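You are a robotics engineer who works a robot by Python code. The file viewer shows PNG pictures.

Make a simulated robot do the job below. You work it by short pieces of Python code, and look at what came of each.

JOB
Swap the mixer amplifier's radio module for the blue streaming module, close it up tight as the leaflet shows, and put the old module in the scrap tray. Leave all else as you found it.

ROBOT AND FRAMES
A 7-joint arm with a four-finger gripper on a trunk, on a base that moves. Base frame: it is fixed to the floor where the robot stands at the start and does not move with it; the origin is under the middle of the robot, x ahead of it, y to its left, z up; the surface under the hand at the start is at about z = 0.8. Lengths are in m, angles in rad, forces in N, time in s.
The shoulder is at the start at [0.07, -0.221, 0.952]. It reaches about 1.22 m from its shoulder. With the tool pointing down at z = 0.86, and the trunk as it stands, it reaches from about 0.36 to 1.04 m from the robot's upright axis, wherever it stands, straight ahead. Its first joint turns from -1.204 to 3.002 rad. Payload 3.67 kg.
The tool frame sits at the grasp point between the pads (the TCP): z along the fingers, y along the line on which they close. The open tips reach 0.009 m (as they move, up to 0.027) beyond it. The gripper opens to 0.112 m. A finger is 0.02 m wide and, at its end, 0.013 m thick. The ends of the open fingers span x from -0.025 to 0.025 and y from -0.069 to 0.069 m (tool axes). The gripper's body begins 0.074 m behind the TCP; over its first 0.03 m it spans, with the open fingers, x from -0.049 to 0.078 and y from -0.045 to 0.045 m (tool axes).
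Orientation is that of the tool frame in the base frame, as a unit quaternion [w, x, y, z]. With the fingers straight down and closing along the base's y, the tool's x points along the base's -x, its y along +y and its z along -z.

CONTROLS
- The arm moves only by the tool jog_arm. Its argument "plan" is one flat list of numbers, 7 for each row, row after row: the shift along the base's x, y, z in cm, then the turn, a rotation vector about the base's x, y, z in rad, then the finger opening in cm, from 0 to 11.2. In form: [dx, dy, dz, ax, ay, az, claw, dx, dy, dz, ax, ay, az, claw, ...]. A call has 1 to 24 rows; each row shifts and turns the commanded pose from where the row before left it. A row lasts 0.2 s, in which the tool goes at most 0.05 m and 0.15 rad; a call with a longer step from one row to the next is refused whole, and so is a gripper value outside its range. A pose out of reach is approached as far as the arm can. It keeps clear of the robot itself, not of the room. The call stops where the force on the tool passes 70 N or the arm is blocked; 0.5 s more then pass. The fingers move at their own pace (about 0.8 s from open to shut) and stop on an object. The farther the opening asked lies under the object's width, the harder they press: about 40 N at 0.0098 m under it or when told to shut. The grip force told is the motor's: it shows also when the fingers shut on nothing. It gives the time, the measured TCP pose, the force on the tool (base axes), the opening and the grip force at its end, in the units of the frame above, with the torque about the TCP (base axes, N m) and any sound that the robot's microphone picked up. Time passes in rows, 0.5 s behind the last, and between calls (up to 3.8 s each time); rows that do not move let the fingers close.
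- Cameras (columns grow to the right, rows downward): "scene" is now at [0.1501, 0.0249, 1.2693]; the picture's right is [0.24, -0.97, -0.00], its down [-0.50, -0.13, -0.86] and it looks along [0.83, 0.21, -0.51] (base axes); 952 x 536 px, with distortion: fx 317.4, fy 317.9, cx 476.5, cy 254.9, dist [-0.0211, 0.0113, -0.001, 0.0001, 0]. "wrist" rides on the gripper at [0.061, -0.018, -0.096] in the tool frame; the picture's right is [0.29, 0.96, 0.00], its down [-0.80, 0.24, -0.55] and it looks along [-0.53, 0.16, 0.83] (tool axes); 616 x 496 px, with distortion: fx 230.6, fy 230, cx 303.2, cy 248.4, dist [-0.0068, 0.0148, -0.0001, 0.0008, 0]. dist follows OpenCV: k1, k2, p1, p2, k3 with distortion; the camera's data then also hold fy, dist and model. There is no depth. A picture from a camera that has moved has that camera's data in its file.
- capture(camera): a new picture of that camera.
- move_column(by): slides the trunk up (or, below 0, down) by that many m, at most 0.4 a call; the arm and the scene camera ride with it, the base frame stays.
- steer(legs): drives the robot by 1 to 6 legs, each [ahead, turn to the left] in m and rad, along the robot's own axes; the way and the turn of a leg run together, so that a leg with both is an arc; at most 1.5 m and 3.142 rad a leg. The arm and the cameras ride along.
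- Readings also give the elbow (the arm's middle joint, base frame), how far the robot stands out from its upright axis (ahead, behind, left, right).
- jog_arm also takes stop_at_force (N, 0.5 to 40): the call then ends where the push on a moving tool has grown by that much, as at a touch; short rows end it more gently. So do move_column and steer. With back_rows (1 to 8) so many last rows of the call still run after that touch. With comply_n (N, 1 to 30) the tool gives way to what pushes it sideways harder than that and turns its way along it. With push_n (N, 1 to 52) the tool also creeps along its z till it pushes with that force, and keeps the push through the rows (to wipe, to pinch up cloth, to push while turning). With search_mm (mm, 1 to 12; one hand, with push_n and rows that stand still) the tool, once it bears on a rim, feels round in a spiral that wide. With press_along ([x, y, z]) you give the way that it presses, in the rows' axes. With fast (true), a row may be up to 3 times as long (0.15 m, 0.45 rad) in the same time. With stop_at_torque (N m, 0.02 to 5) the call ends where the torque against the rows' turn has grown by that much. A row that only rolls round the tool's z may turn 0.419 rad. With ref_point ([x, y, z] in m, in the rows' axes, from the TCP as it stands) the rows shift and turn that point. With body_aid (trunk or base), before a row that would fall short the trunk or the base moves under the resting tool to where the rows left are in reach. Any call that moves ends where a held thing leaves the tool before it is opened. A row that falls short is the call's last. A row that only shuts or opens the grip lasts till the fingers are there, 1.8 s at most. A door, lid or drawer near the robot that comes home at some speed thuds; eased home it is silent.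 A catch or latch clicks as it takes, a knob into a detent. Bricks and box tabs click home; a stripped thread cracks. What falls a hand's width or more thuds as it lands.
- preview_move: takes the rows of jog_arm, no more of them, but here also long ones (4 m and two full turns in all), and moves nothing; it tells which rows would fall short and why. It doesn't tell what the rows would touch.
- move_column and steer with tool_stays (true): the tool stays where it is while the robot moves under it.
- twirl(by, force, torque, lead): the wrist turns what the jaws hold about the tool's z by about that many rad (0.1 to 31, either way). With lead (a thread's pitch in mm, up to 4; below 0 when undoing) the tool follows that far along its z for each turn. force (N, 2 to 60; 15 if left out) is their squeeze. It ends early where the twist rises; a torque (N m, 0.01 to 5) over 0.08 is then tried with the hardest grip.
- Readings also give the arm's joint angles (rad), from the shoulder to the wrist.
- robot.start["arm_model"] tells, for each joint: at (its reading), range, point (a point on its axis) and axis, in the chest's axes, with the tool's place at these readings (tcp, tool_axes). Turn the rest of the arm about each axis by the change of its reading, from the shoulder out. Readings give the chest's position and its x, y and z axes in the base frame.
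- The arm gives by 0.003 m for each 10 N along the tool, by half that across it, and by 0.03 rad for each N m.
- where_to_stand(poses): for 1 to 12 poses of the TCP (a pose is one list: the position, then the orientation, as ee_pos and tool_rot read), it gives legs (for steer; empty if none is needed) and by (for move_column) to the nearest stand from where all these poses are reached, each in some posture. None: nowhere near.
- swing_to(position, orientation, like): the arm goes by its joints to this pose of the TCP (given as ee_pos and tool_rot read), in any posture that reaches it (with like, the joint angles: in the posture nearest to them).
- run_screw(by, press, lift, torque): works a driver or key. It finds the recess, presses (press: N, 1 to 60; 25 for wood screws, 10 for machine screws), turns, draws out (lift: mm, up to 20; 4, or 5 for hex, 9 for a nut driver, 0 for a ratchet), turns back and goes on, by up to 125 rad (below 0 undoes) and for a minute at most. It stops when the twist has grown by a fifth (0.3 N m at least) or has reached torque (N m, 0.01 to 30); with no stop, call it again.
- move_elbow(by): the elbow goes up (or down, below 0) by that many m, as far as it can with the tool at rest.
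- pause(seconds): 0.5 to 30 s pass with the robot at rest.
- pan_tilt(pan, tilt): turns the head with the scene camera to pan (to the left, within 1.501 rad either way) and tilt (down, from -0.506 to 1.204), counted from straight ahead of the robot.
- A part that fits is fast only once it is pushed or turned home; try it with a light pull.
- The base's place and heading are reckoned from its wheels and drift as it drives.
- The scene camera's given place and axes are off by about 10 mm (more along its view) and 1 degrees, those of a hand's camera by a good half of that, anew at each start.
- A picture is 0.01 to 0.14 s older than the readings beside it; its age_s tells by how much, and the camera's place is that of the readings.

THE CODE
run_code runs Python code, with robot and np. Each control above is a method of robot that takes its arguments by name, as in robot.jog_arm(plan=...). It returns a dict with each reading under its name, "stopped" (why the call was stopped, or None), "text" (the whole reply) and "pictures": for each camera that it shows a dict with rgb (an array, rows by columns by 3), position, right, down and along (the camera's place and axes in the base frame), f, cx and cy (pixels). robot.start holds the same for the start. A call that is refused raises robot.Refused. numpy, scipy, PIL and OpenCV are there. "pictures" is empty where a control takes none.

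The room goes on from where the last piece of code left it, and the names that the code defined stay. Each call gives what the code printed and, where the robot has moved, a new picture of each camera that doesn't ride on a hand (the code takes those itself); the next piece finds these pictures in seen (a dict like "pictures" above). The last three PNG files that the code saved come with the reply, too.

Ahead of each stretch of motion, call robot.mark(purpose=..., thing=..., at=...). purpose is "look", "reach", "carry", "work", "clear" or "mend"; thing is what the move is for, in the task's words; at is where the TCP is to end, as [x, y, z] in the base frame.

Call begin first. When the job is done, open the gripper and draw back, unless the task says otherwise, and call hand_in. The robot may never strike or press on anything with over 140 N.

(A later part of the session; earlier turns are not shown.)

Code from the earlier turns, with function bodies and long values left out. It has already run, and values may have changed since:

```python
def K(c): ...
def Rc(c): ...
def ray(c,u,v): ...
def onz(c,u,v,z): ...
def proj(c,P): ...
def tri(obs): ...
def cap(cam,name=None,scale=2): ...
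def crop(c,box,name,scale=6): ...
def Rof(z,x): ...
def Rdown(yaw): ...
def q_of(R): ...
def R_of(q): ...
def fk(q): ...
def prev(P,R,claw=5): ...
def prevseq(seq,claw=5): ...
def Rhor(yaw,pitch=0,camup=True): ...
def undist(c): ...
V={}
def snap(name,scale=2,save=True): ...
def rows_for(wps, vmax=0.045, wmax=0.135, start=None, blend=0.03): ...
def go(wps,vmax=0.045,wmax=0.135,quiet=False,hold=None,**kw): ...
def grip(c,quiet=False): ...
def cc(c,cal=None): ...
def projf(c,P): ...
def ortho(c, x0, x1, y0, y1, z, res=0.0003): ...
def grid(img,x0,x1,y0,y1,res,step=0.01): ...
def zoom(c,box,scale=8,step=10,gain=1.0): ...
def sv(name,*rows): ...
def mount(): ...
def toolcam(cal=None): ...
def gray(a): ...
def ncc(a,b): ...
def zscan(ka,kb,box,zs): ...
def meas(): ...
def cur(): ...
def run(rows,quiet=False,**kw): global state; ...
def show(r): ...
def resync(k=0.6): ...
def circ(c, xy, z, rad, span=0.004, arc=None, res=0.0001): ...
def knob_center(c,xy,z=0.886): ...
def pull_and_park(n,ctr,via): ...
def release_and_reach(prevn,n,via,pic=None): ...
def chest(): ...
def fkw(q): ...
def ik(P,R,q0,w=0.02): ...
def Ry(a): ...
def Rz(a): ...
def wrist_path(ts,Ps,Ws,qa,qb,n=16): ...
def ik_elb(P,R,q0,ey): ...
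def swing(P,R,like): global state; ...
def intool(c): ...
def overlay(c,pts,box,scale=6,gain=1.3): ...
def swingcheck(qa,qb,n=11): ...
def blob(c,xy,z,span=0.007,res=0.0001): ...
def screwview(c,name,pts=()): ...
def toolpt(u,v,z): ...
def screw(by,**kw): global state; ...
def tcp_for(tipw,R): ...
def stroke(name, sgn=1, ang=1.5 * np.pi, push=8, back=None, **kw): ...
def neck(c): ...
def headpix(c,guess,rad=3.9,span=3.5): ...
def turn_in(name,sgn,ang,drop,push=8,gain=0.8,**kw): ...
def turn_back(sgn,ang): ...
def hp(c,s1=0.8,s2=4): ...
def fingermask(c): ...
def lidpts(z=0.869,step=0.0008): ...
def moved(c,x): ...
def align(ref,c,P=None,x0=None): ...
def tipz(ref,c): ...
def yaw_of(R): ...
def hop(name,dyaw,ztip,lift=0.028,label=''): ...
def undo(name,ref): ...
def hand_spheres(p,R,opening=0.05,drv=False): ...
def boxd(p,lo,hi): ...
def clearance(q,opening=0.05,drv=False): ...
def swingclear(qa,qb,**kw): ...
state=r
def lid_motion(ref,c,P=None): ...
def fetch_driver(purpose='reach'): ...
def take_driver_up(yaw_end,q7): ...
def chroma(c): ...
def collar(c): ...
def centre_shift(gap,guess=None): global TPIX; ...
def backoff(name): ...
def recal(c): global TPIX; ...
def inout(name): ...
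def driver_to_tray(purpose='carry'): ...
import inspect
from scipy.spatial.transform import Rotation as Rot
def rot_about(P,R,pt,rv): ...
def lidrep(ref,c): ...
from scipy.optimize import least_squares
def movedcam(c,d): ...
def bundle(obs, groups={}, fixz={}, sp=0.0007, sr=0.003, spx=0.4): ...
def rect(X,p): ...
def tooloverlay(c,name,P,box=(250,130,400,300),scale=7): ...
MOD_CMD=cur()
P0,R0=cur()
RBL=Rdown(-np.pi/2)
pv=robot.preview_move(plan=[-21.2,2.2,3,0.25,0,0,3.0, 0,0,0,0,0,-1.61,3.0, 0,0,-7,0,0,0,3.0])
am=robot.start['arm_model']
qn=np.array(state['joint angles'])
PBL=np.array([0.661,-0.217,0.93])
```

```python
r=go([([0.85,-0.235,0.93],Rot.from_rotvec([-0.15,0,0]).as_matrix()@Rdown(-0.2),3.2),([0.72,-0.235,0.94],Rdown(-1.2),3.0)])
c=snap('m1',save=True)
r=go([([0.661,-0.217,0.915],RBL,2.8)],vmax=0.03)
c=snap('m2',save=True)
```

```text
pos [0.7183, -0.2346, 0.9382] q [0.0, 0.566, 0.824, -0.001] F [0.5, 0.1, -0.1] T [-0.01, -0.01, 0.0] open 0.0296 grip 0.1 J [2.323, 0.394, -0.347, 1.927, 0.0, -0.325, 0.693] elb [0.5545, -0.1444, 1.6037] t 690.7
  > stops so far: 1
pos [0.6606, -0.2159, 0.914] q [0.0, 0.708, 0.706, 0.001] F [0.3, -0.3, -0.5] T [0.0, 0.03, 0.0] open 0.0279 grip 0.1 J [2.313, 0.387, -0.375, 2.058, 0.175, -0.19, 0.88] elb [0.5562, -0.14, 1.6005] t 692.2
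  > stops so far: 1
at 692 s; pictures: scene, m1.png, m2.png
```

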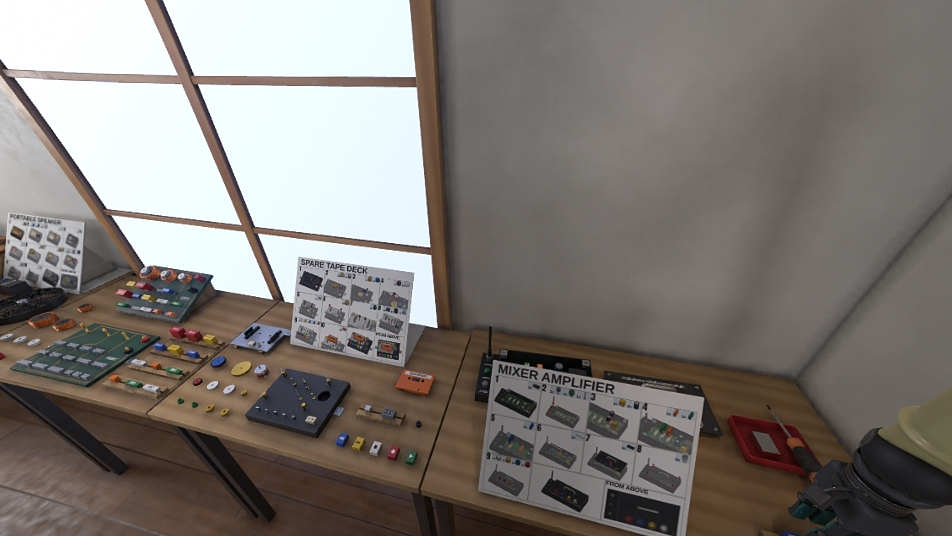

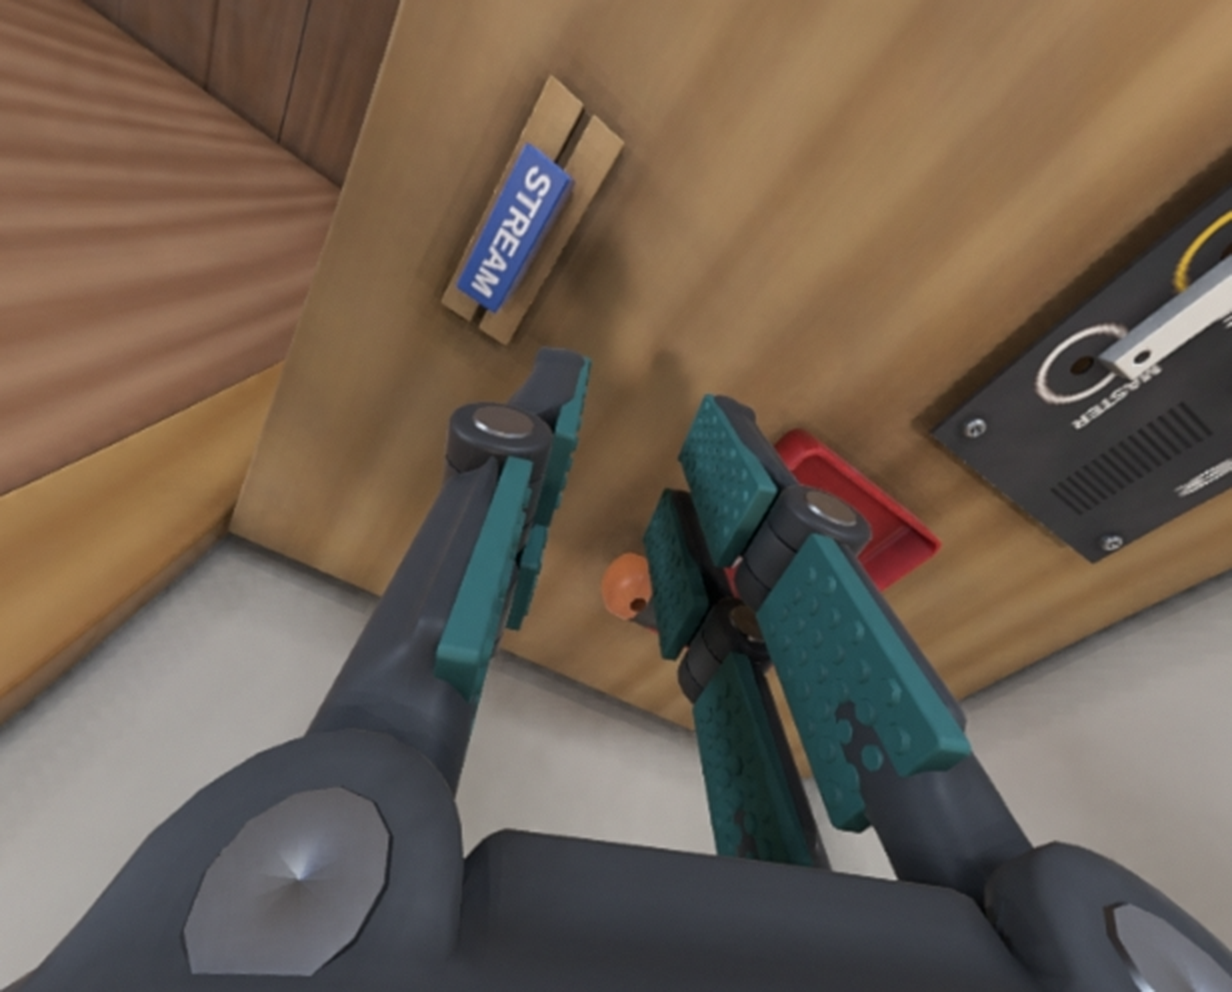

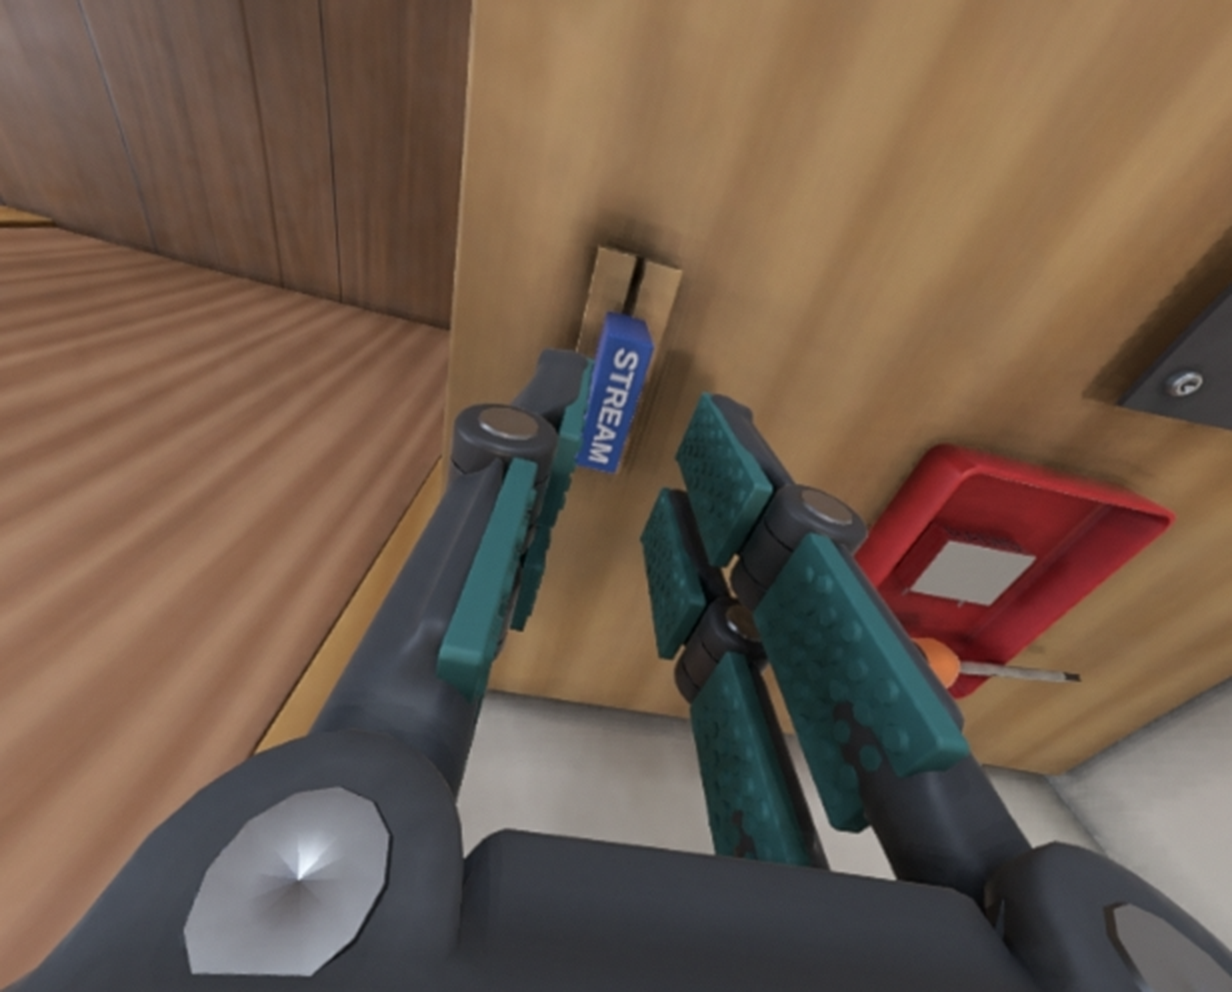

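```python
sv('o.png',[zoom(V['m1'],(215,60,300,165),scale=9,step=10,gain=1.2),zoom(V['m2'],(275,145,340,250),scale=9,step=10,gain=1.2)])
sv('o2.png',[zoom(V['k13'],(275,160,360,295),scale=7,step=10,gain=1.6),zoom(V['k14'],(275,160,360,295),scale=7,step=10,gain=1.6)])
```

```text
at 692 s; pictures: o.png, o2.png
```

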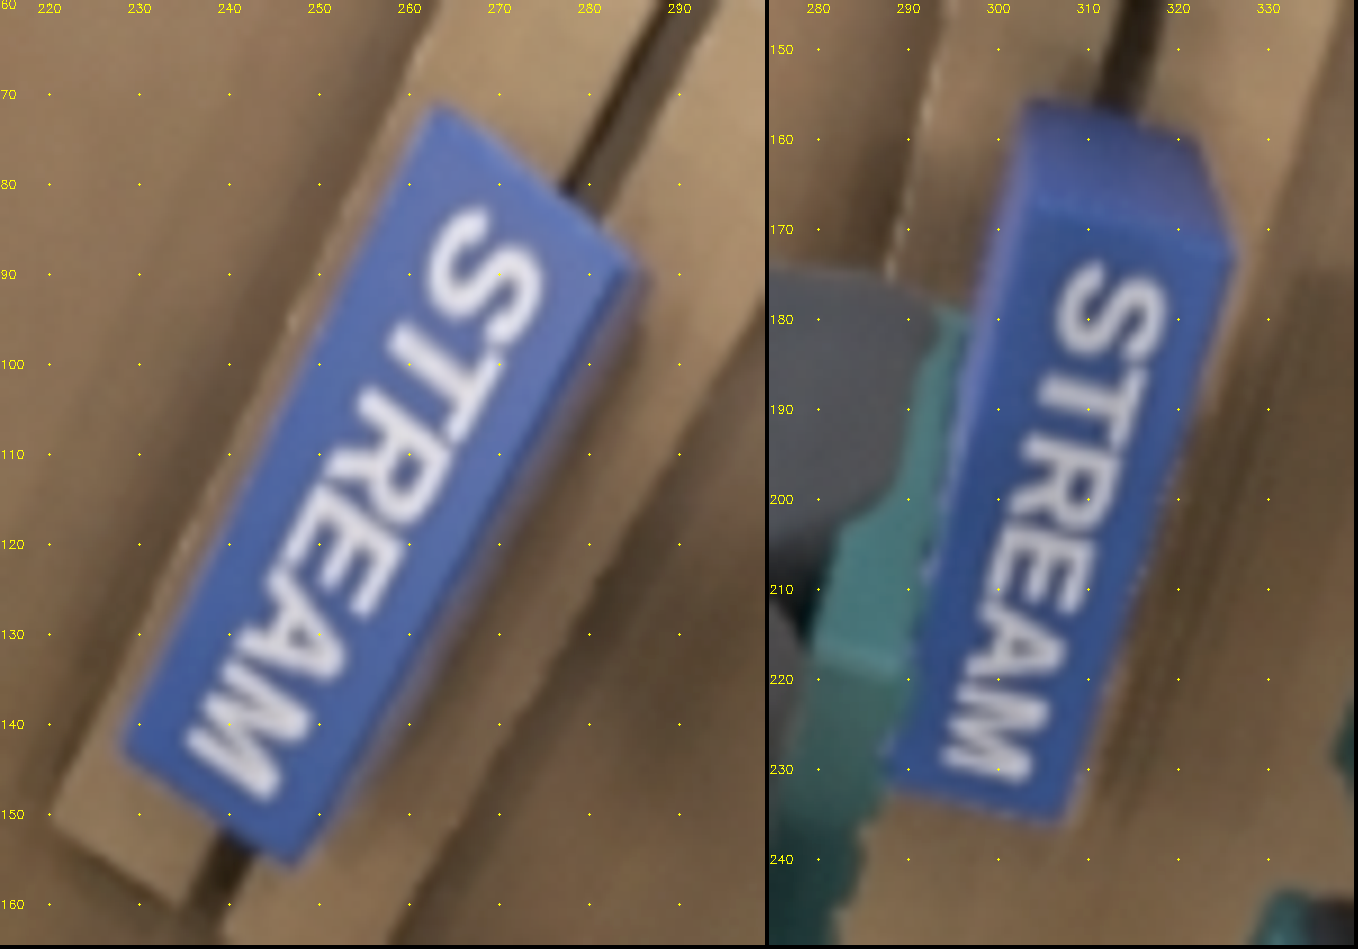

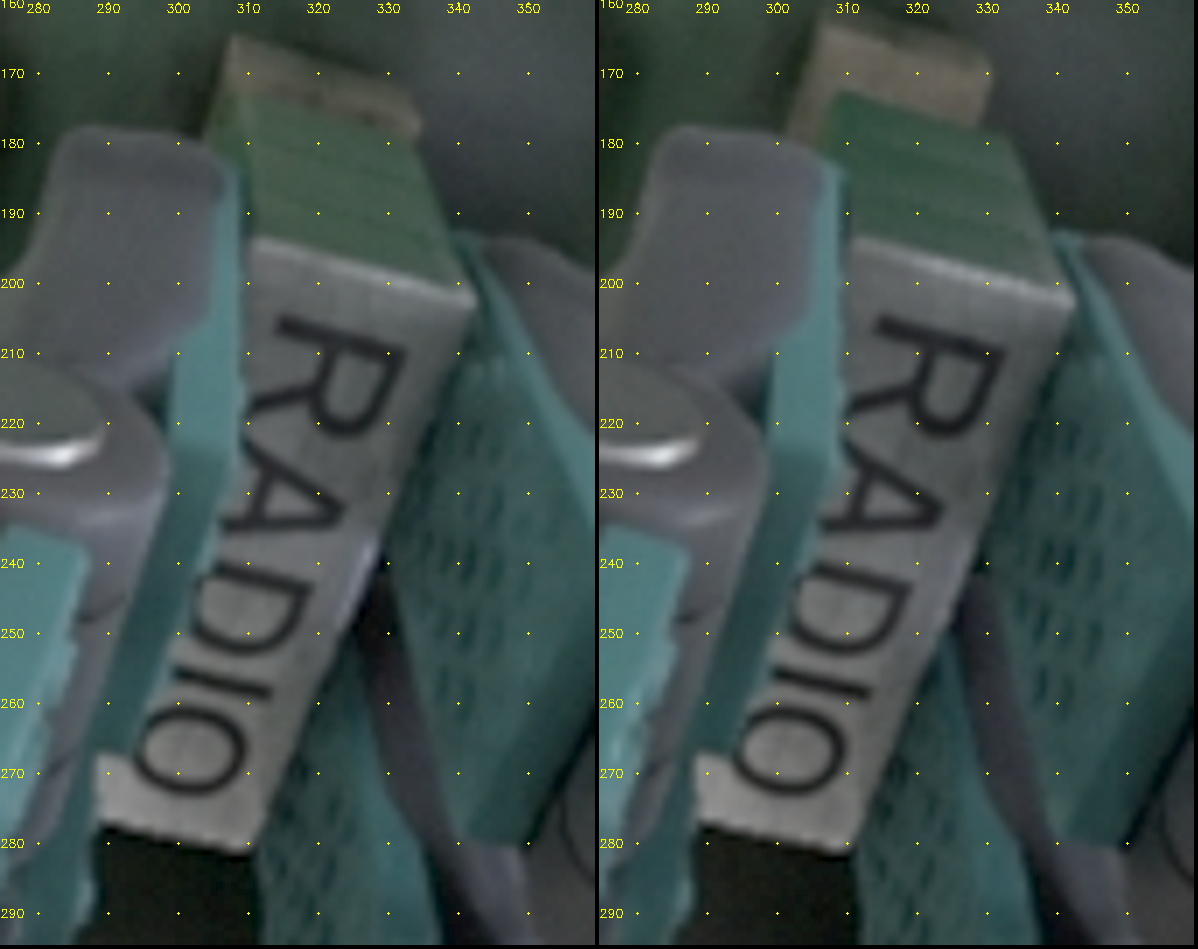

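```python
ob={'b_fr':{'m1':np.array((263,70.3)),'m2':np.array((302.7,165.5))},'b_fl':{'m1':np.array((285,88.2)),'m2':np.array((326.8,172))},
    'b_bl':{'m1':np.array((246.8,156.6)),'m2':np.array((306.8,236.5))},'b_br':{'m1':np.array((227.4,143)),'m2':np.array((286.7,232))}}
XB,CB=bundle(ob,{'t':list(ob)})
for n in XB: print(n,np.round(XB[n],4))
print(rect(XB,'b'), np.linalg.norm(XB['b_fr']-XB['b_fl']))
for zt in (0.012,0.013,0.014,0.015):
    tp=np.array([toolpt(u,v,zt) for u,v in [(310.5,193.3),(342.6,202),(310.8,282)]])
    print(zt,np.round(tp[:,:2],4).tolist(), np.linalg.norm(tp[1]-tp[0]).round(4),np.linalg.norm(tp[2]-tp[1]).round(4),((tp[0]+tp[2])/2).round(4))
for zt in (0.062,0.064,0.066):
    tp=np.array([toolpt(u,v,zt) for u,v in [(302.7,165.5),(326.8,172),(306.8,236.5),(286.7,232)]])
    print(zt,np.round(tp[:,:2],4).tolist(), np.linalg.norm(tp[1]-tp[0]).round(4),np.linalg.norm(tp[2]-tp[1]).round(4),tp.mean(0).round(4))
```

```text
rms 0.57 {'m1': [-0.0009, 0.0018, 0.0011, -0.0009, -0.0008, 0.0004], 'm2': [0.0009, -0.0008, -0.0001, 0.0009, 0.0008, -0.0004]}
b_fr [ 0.6505 -0.1927  0.8512]
b_fl [ 0.666  -0.1919  0.8512]
b_bl [ 0.6676 -0.2413  0.8512]
b_br [ 0.6523 -0.2417  0.8512]
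(array([ 0.6591, -0.2169,  0.8512]), np.float64(-1.5352), np.float64(0.0492)) 0.015562346121293046
0.012 [[0.0253, -0.0079], [0.0255, 0.0072], [-0.0242, 0.0079]] 0.0151 0.0497 [0.0005 0.     0.012 ]
0.013 [[0.0249, -0.0077], [0.0252, 0.0075], [-0.0251, 0.0082]] 0.0152 0.0502 [-0.0001  0.0002  0.013 ]
0.014 [[0.0246, -0.0076], [0.0248, 0.0078], [-0.0259, 0.0085]] 0.0154 0.0507 [-0.0007  0.0005  0.014 ]
0.015 [[0.0243, -0.0075], [0.0245, 0.0081], [-0.0268, 0.0088]] 0.0156 0.0512 [-0.0012  0.0007  0.015 ]
0.062 [[0.0241, -0.0111], [0.0246, 0.0046], [-0.0242, 0.0064], [-0.0247, -0.0089]] 0.0157 0.0489 [-0.0001 -0.0022  0.062 ]
0.064 [[0.0237, -0.011], [0.0242, 0.005], [-0.0253, 0.0068], [-0.0259, -0.0087]] 0.016 0.0495 [-0.0008 -0.002   0.064 ]
0.066 [[0.0232, -0.0108], [0.0237, 0.0053], [-0.0265, 0.0071], [-0.027, -0.0086]] 0.0162 0.0502 [-0.0016 -0.0017  0.066 ]
at 692 s; pictures: none, as the robot has not moved
```

```python
RBL=Rdown(-1.542)
PBL=np.array([0.6589,-0.2176,0.8635])
robot.mark(purpose="reach", thing="blue streaming module", at=[float(x) for x in PBL])
r=go([(PBL+np.array([0,0,0.025]),RBL,2.4),(PBL,RBL,2.4)],vmax=0.012)
c=snap('m3',save=True)
sv('o.png',[zoom(V['m3'],(275,160,360,295),scale=7,step=10,gain=1.3),zoom(V['k12'],(275,160,360,295),scale=7,step=10,gain=1.6)])
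```

```text
pos [0.6585, -0.2162, 0.8611] q [-0.001, 0.697, 0.717, 0.0] F [1.2, 0.0, -0.4] T [-0.02, 0.0, 0.0] open 0.0239 grip 0.1 J [2.211, 0.433, -0.328, 2.018, 0.166, -0.129, 0.853] elb [0.5781, -0.1573, 1.5556] t 693.8
  > stops so far: 1
at 694 s; pictures: scene, m3.png, o.png
```

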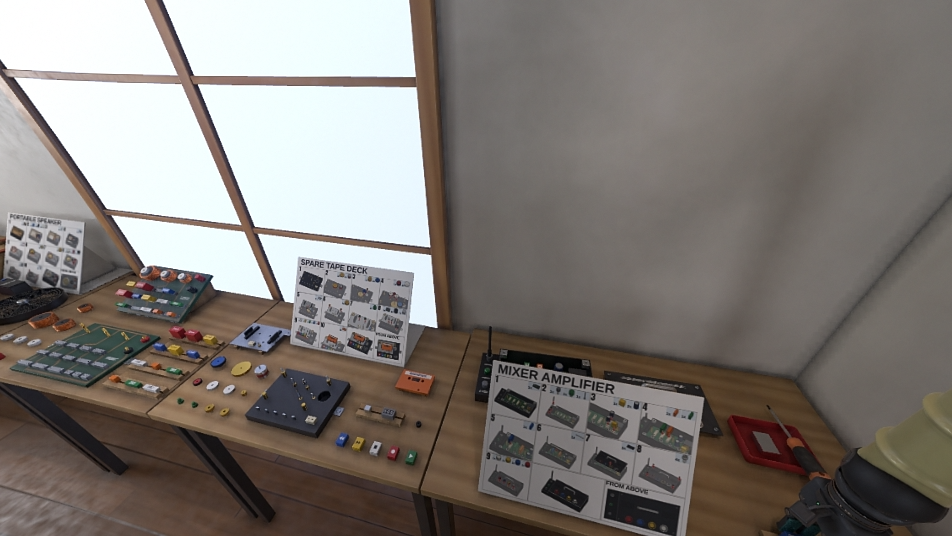

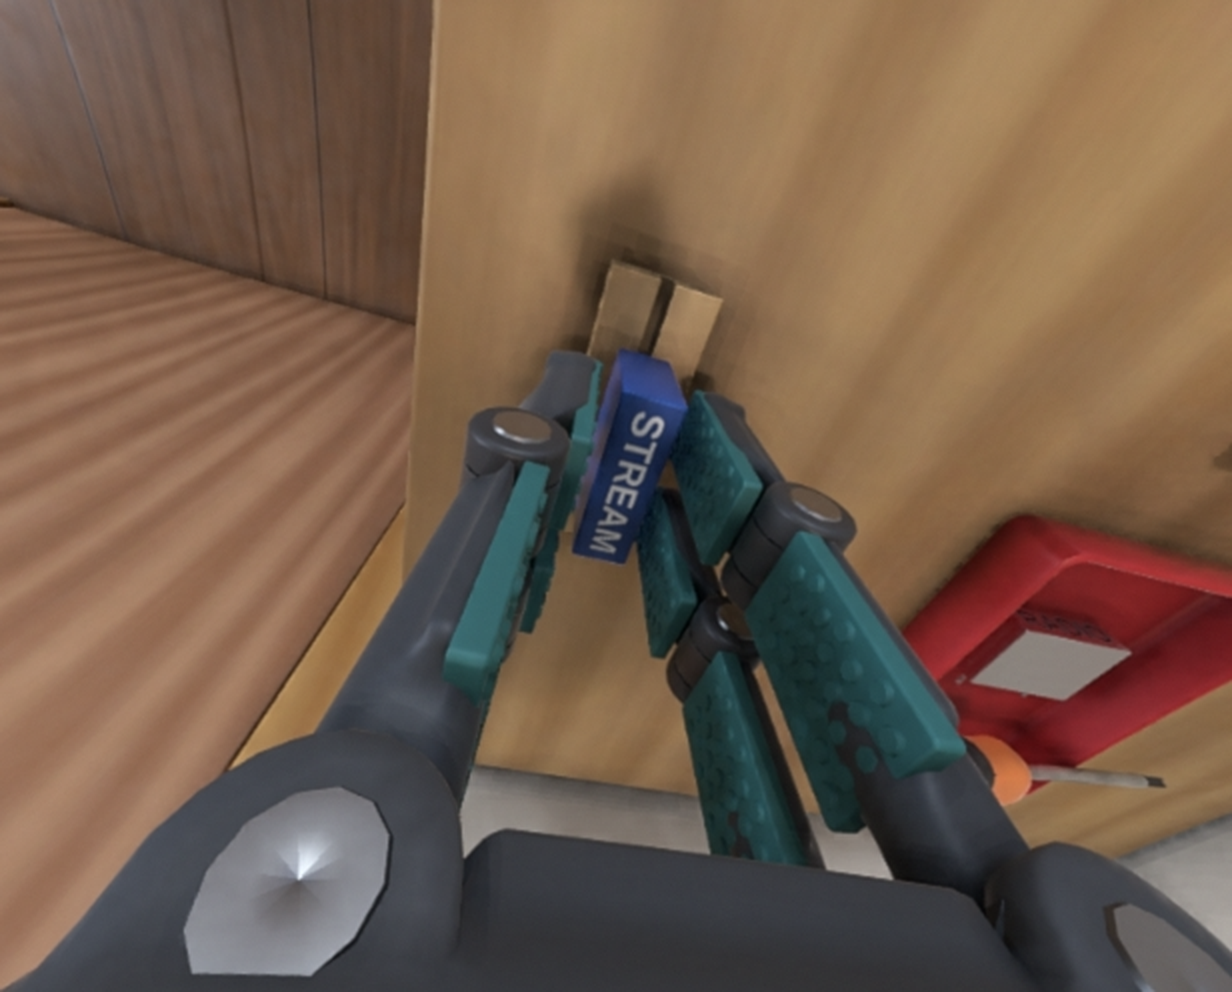

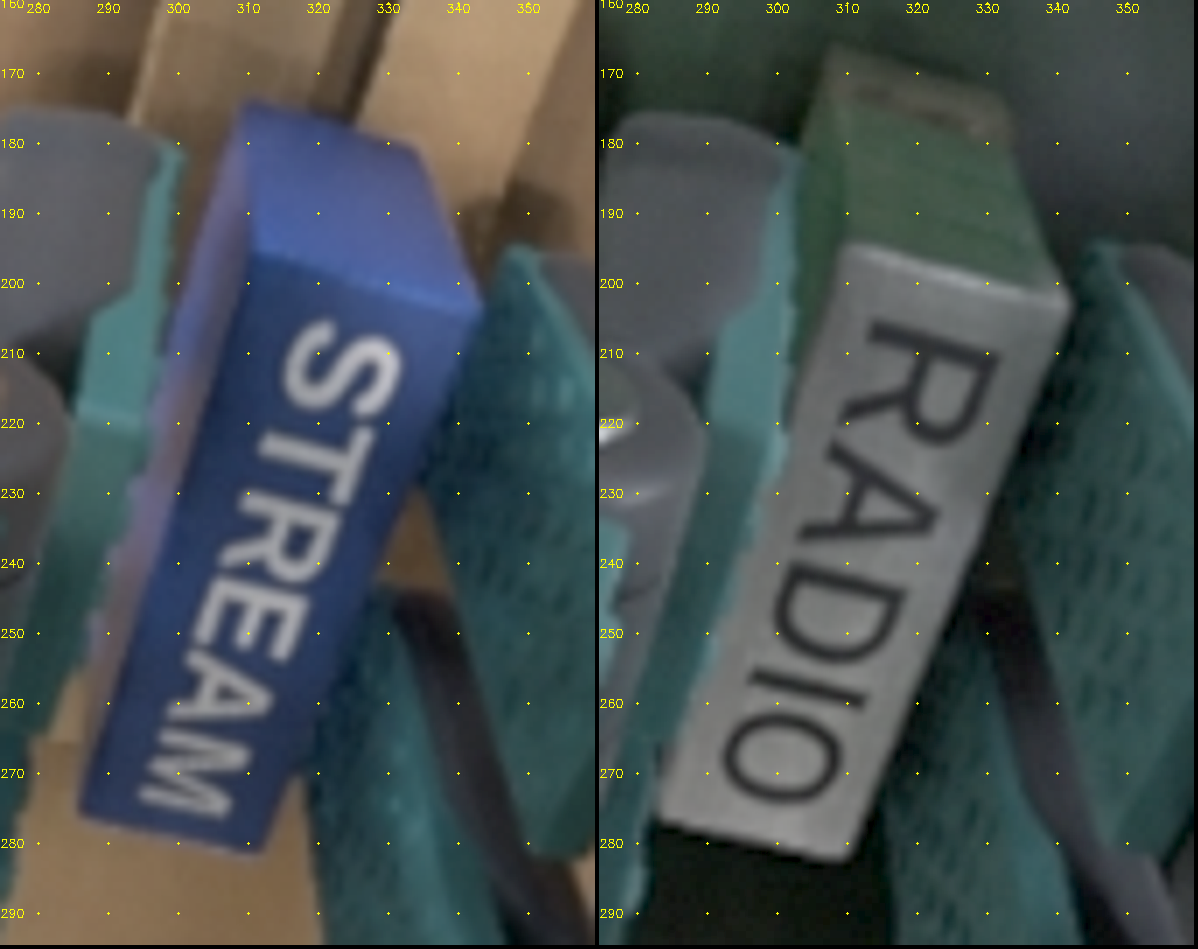

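```python
r=grip(0.5)
c=snap('m4',save=False)
P0,R0=cur()
robot.mark(purpose="carry", thing="blue streaming module", at=[float(x) for x in MOD_CMD[0]])
r=go([(P0+np.array([0,0,0.018]),R0,0.5)],vmax=0.004,stop_at_force=8)
c=snap('m5',save=True)
sv('o.png',[zoom(V['m5'],(275,160,360,295),scale=7,step=10,gain=1.3),zoom(V['k13'],(275,160,360,295),scale=7,step=10,gain=1.6)])
```

```text
pos [0.6587, -0.2153, 0.8623] q [-0.001, 0.697, 0.717, 0.0] F [0.5, 0.1, 0.0] T [0.0, 0.03, 0.01] open 0.0161 grip 39.9 J [2.211, 0.433, -0.328, 2.018, 0.166, -0.129, 0.853] elb [0.5766, -0.1571, 1.556] t 694.3
  > mean force: [0.14, 0.09, -0.01]
  > stops so far: 1
pos [0.6572, -0.218, 0.8814] q [-0.001, 0.697, 0.717, 0.0] F [0.4, 0.3, -0.2] T [-0.05, 0.0, 0.03] open 0.0161 grip 39.7 J [2.248, 0.419, -0.346, 2.032, 0.166, -0.152, 0.853] elb [0.5733, -0.1533, 1.5684] t 695.9
  > stops so far: 1
at 696 s; pictures: scene, m5.png, o.png
```

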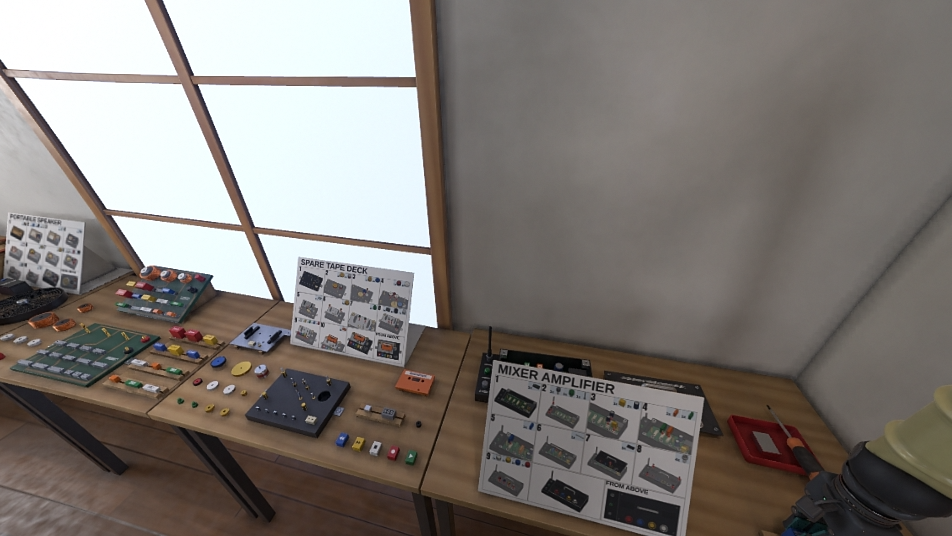

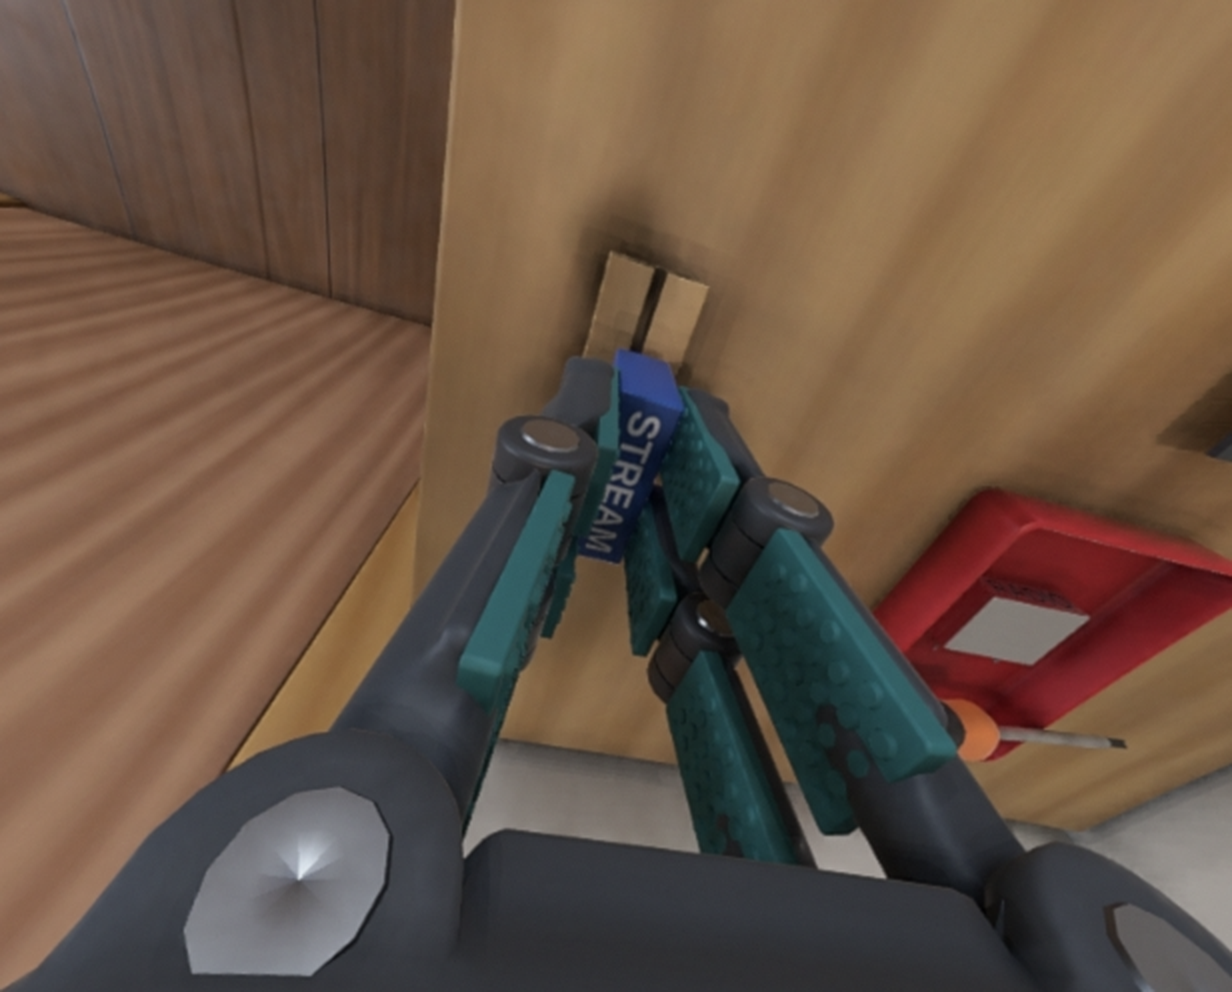

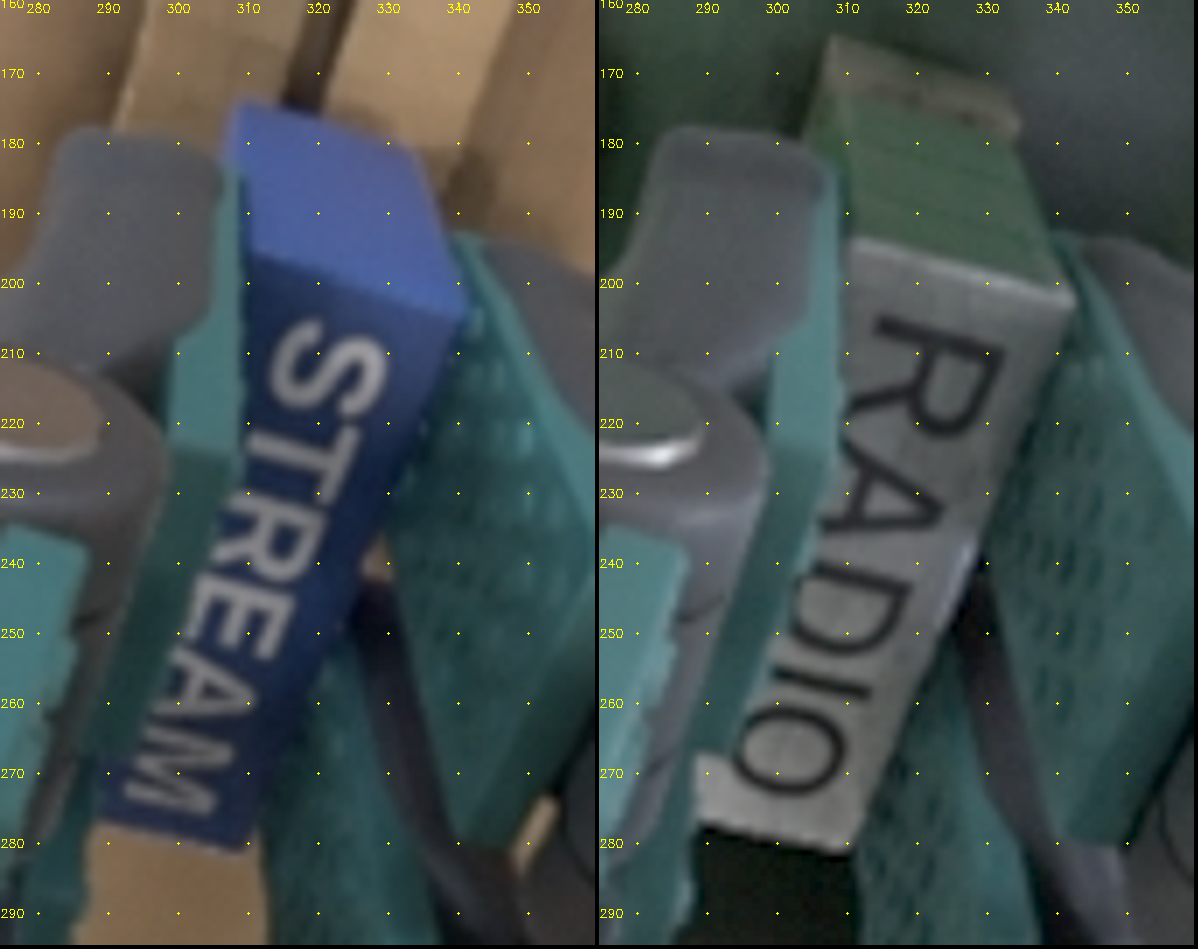

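```python
P0,R0=cur()
PM,RMm=MOD_CMD
r=go([(P0+np.array([0.015,0.003,0.04]),R0,0.5),([0.74,-0.195,0.95],Rdown(-1.35),0.5),([0.85,-0.13,0.96],Rdown(-0.9),0.5),([0.895,0.0,0.96],Rdown(-0.5),0.5),
      ([0.907,0.33,0.957],Rdown(0.05),0.5),(PM+np.array([0,-0.005,0.078]),RMm,0.5),(PM+np.array([0,0,0.06]),RMm,0.5)],quiet=False)
r=go([(PM+np.array([0,0,0.016]),RMm,0.5)],vmax=0.012)
c=snap('m6',save=True)
```

```text
pos [0.9073, 0.3772, 0.9244] q [0.002, -0.047, 0.999, 0.001] F [0.0, 0.7, 0.2] T [0.04, 0.04, 0.02] open 0.0161 grip 40.1 J [2.068, -0.265, 0.29, 1.428, -0.225, -0.635, 0.466] elb [0.6398, 0.2147, 1.5113] t 700.2
  > stops so far: 1
pos [0.9078, 0.3774, 0.8814] q [0.003, -0.047, 0.999, 0.001] F [-0.3, -0.2, 0.1] T [0.0, -0.01, -0.02] open 0.0161 grip 39.8 J [2.0, -0.281, 0.265, 1.396, -0.227, -0.599, 0.468] elb [0.6473, 0.2252, 1.4799] t 701.6
  > stops so far: 1
at 702 s; pictures: scene, m6.png
```

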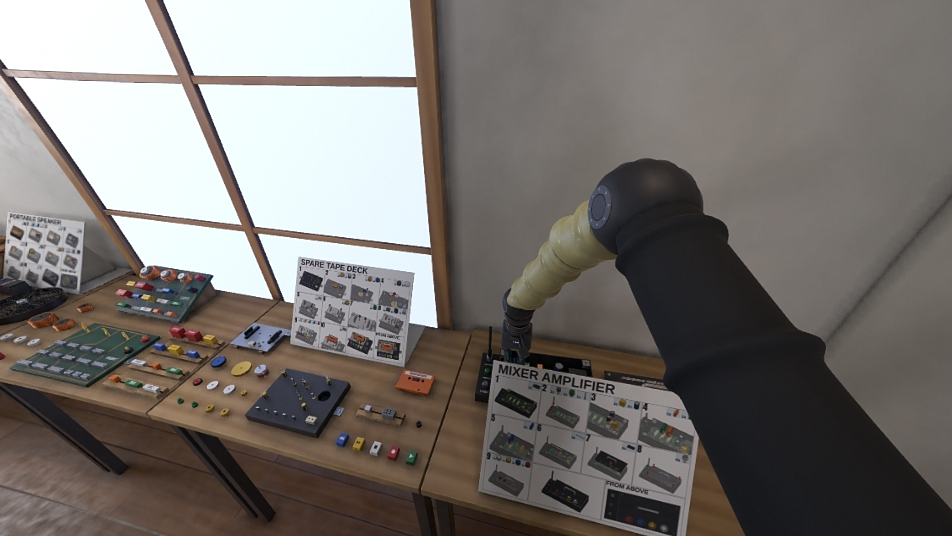

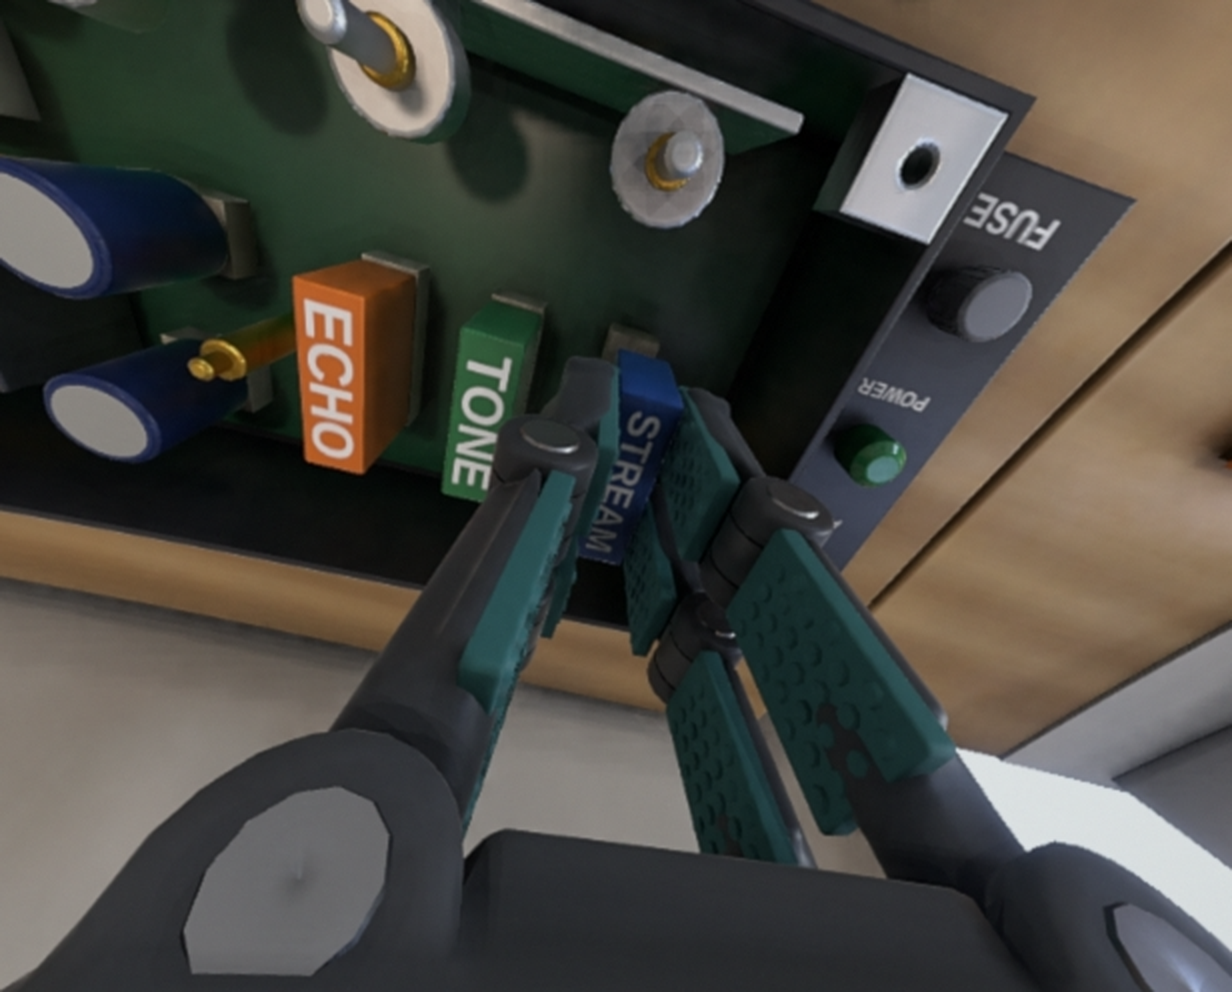

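```python
import cv2
def gray(c): return cv2.cvtColor(c['rgb'],cv2.COLOR_RGB2GRAY)
# rough heights of the corner block and side deck from two views
print('hole',tri([(cc(V['k10']),411.3,85.7),(cc(V['k12']),493,77.3),(cc(V['k15']),474,136.8)]))
print('deck corner',tri([(cc(V['k10']),499.5,100),(cc(V['k12']),609.5,99),(cc(V['k15']),535,141)]))
def patch(ctr,hx,hy,yaw,z,step=0.0004):
    a,b=np.meshgrid(np.arange(-hx,hx,step),np.arange(-hy,hy,step)); c_,s_=np.cos(yaw),np.sin(yaw)
    return np.c_[ctr[0]+c_*a.ravel()-s_*b.ravel(),ctr[1]+s_*a.ravel()+c_*b.ravel(),np.full(a.size,z)]
box=(0.80,0.98,0.25,0.47)
sv('o.png',[grid(ortho(cc(V['k13']),*box,0.866,0.0003),*box,0.0003),grid(ortho(cc(V['m6']),*box,0.866,0.0003),*box,0.0003)])
```

```text
hole (array([0.8265, 0.4027, 0.8633]), [[1.0, -1.6], [-2.6, 1.0], [0.1, 0.8]])
deck corner (array([0.8079, 0.4688, 0.8351]), [[0.5, -1.1], [-1.9, 1.0], [0.2, 0.4]])
at 702 s; pictures: o.png
```

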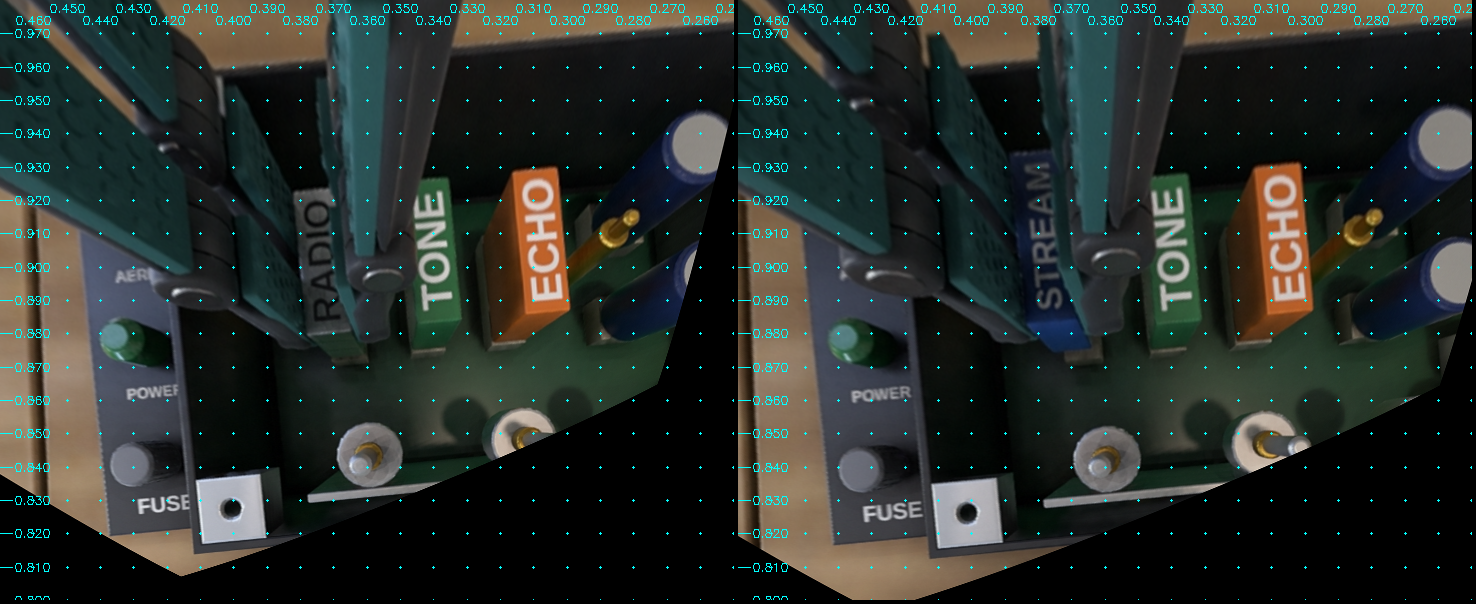

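```python
from scipy.ndimage import map_coordinates, gaussian_filter
def hpf(c,s1,s2):
    g=np.log(gray(c).astype(np.float32)+20); return gaussian_filter(g,s1)-gaussian_filter(g,s2)
def align2(ref,c,patches,x0=None,sz=0.001,verbose=True):
    """patches: list of (Nx3 world points on a level plane, as placed by ref's camera). returns camera of c in ref's frame"""
    cr=cc(ref) if 'cal' not in ref else ref; cn=cc(c)
    for k in ('p',):
        cn[k]=c[k]
    fm=cv2.dilate(((fingermask(ref)==0) if False else np.zeros((496,616),np.uint8)).astype(np.uint8),np.ones((3,3)))
    C=np.array(cr['position']); PS=[];ID=[]
    for i,P in enumerate(patches):
        u=projf(cr,P); u2=projf(cn,P)
        ok=(u[:,0]>6)&(u[:,0]<609)&(u[:,1]>6)&(u[:,1]<489)&(u2[:,0]>8)&(u2[:,0]<607)&(u2[:,1]>8)&(u2[:,1]<487)
        PS.append(P[ok]); ID.append(np.full(ok.sum(),i))
    P=np.vstack(PS); ID=np.concatenate(ID); ur=projf(cr,P); D=(P-C)/(P-C)[:,2:3]
    x=np.r_[np.zeros(6) if x0 is None else x0,np.zeros(len(patches))]
    for s1,s2 in ((2.0,7),(0.8,4)):
        A=map_coordinates(hpf(ref,s1,s2),ur.T[::-1],order=1); B=hpf(c,s1,s2); sc_=A.std()
        def res(x):
            Q=P+D*x[6:][ID][:,None]; u=projf(movedcam(cn,x[:6]),Q)
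            return np.r_[(map_coordinates(B,u.T[::-1],order=1,mode='nearest')-A)/sc_*0.15, x[6:]/sz]
        s=least_squares(res,x,x_scale=0.001,diff_step=None,jac=lambda x:np.array([(res(x+e)-res(x-e))/2e-4 for e in np.eye(len(x))*1e-4]).T,loss='soft_l1',f_scale=0.05,max_nfev=30); x=s.x
    r_=res(x)[:len(A)]/0.15
    if verbose: print('fit',np.round(r_.std(),2),[int((ID==i).sum()) for i in range(len(patches))],'d',np.round(x,4))
    return movedcam(cn,x[:6]),x
TC=toolcam()
def toolpose(cam):
    Rc_=np.c_[cam['right'],cam['down'],cam['along']]; Rt=np.c_[TC['right'],TC['down'],TC['along']]
    R=Rc_@Rt.T; return cam['position']-R@TC['position'],R
PATCH_MOD=[patch((0.9162,0.301),0.024,0.0075,0.096,0.8535),patch((0.903,0.3385),0.014,0.007,0.096,0.8535),
           patch((0.8262,0.402),0.0105,0.0105,0.096,0.864),patch((0.825,0.448),0.007,0.016,0.096,0.836),patch((0.872,0.448),0.005,0.012,0.096,0.836),
           patch((0.842,0.3605),0.0035,0.0035,0.096,0.8797,0.0002),patch((0.8325,0.345),0.0015,0.035,0.096,0.8605)]
def offset(ref,c,patches):
    cam,x=align2(ref,c,patches)
    pr,Rr=toolpose(cc(ref)); pn,Rn=toolpose(cam)
    return pr,Rr,pn,Rn
for k in ['k12','k14','m6']:
    pr,Rr,pn,Rn=offset(V['k13'],V[k],PATCH_MOD)
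    print(k,'tcp diff',np.round(pn-pr,4),'rot',np.round(Rot.from_matrix(Rn@Rr.T).as_rotvec(),4),'pin tips diff',np.round(pn+Rn@[0,0,0.058]-pr-Rr@[0,0,0.058],4))
```

```text
fit 0.33 [4560, 2450, 2809, 2800, 1500, 1225, 686] d [ 0.0001 -0.0002 -0.0003  0.0007 -0.001   0.0007 -0.      0.      0.     -0.     -0.     -0.     -0.    ]
k12 tcp diff [-0.0002 -0.     -0.0005] rot [-0.0007  0.0083  0.0002] pin tips diff [-0.0007 -0.0001 -0.0005]
fit 0.42 [4560, 2450, 2809, 2800, 1500, 1225, 686] d [ 0.0006  0.0018  0.001   0.0012 -0.0006  0.0001  0.0004 -0.     -0.0003  0.0008  0.     -0.     -0.0018]
k14 tcp diff [-0.0004  0.0002  0.0161] rot [0.0008 0.0041 0.0006] pin tips diff [-0.0006  0.0002  0.0161]
fit 0.41 [4560, 2450, 2809, 2800, 1500, 1225, 686] d [ 0.0015  0.0032  0.001   0.0011  0.0001 -0.0011  0.0004 -0.     -0.0004  0.0006  0.     -0.     -0.0024]
m6 tcp diff [-0.0013  0.0008  0.0147] rot [ 0.002   0.0031 -0.0011] pin tips diff [-0.0015  0.0009  0.0147]
at 702 s; pictures: none, as the robot has not moved
```

```python
PM2=PM+np.array([0.0003,-0.0007,0])
robot.mark(purpose="work", thing="blue streaming module", at=[float(x) for x in PM2])
r=go([(PM2+np.array([0,0,0.013]),RMm,0.5),(PM2+np.array([0,0,-0.002]),RMm,0.5)],vmax=0.0015,stop_at_force=4)
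c=snap('m7',save=True)
pr,Rr,pn,Rn=offset(V['k13'],V['m7'],PATCH_MOD)
print('tcp diff',np.round(pn-pr,4),'rot',np.round(Rot.from_matrix(Rn@Rr.T).as_rotvec(),4),'pin tips diff',np.round(pn+Rn@[0,0,0.058]-pr-Rr@[0,0,0.058],4))
sv('o.png',[zoom(V['m7'],(290,150,350,215),scale=10,step=10,gain=1.6),zoom(V['k13'],(290,150,350,215),scale=10,step=10,gain=1.6)])
```

```text
pos [0.908, 0.3774, 0.8746] q [0.001, -0.048, 0.999, -0.002] F [-1.2, -0.6, 0.4] T [-0.04, 0.01, -0.03] open 0.0161 grip 40.1 J [1.986, -0.286, 0.257, 1.384, -0.229, -0.599, 0.468] elb [0.6497, 0.2286, 1.4714] t 703.9
  > stops so far: 1
  > stopped in row 9: the force on the tool changed by as much as was asked; the commanded pose now lies on the row's line, as far along as the tool got
fit 0.31 [4560, 2450, 2809, 2800, 1500, 1225, 686] d [ 0.0021  0.0016  0.0017  0.0002 -0.0002  0.0001  0.0007 -0.     -0.0002  0.0001  0.0253 -0.     -0.0011]
tcp diff [-0.0005  0.      0.007 ] rot [-0.0017  0.002   0.0005] pin tips diff [-0.0006 -0.0001  0.007 ]
at 704 s; pictures: scene, m7.png, o.png
```

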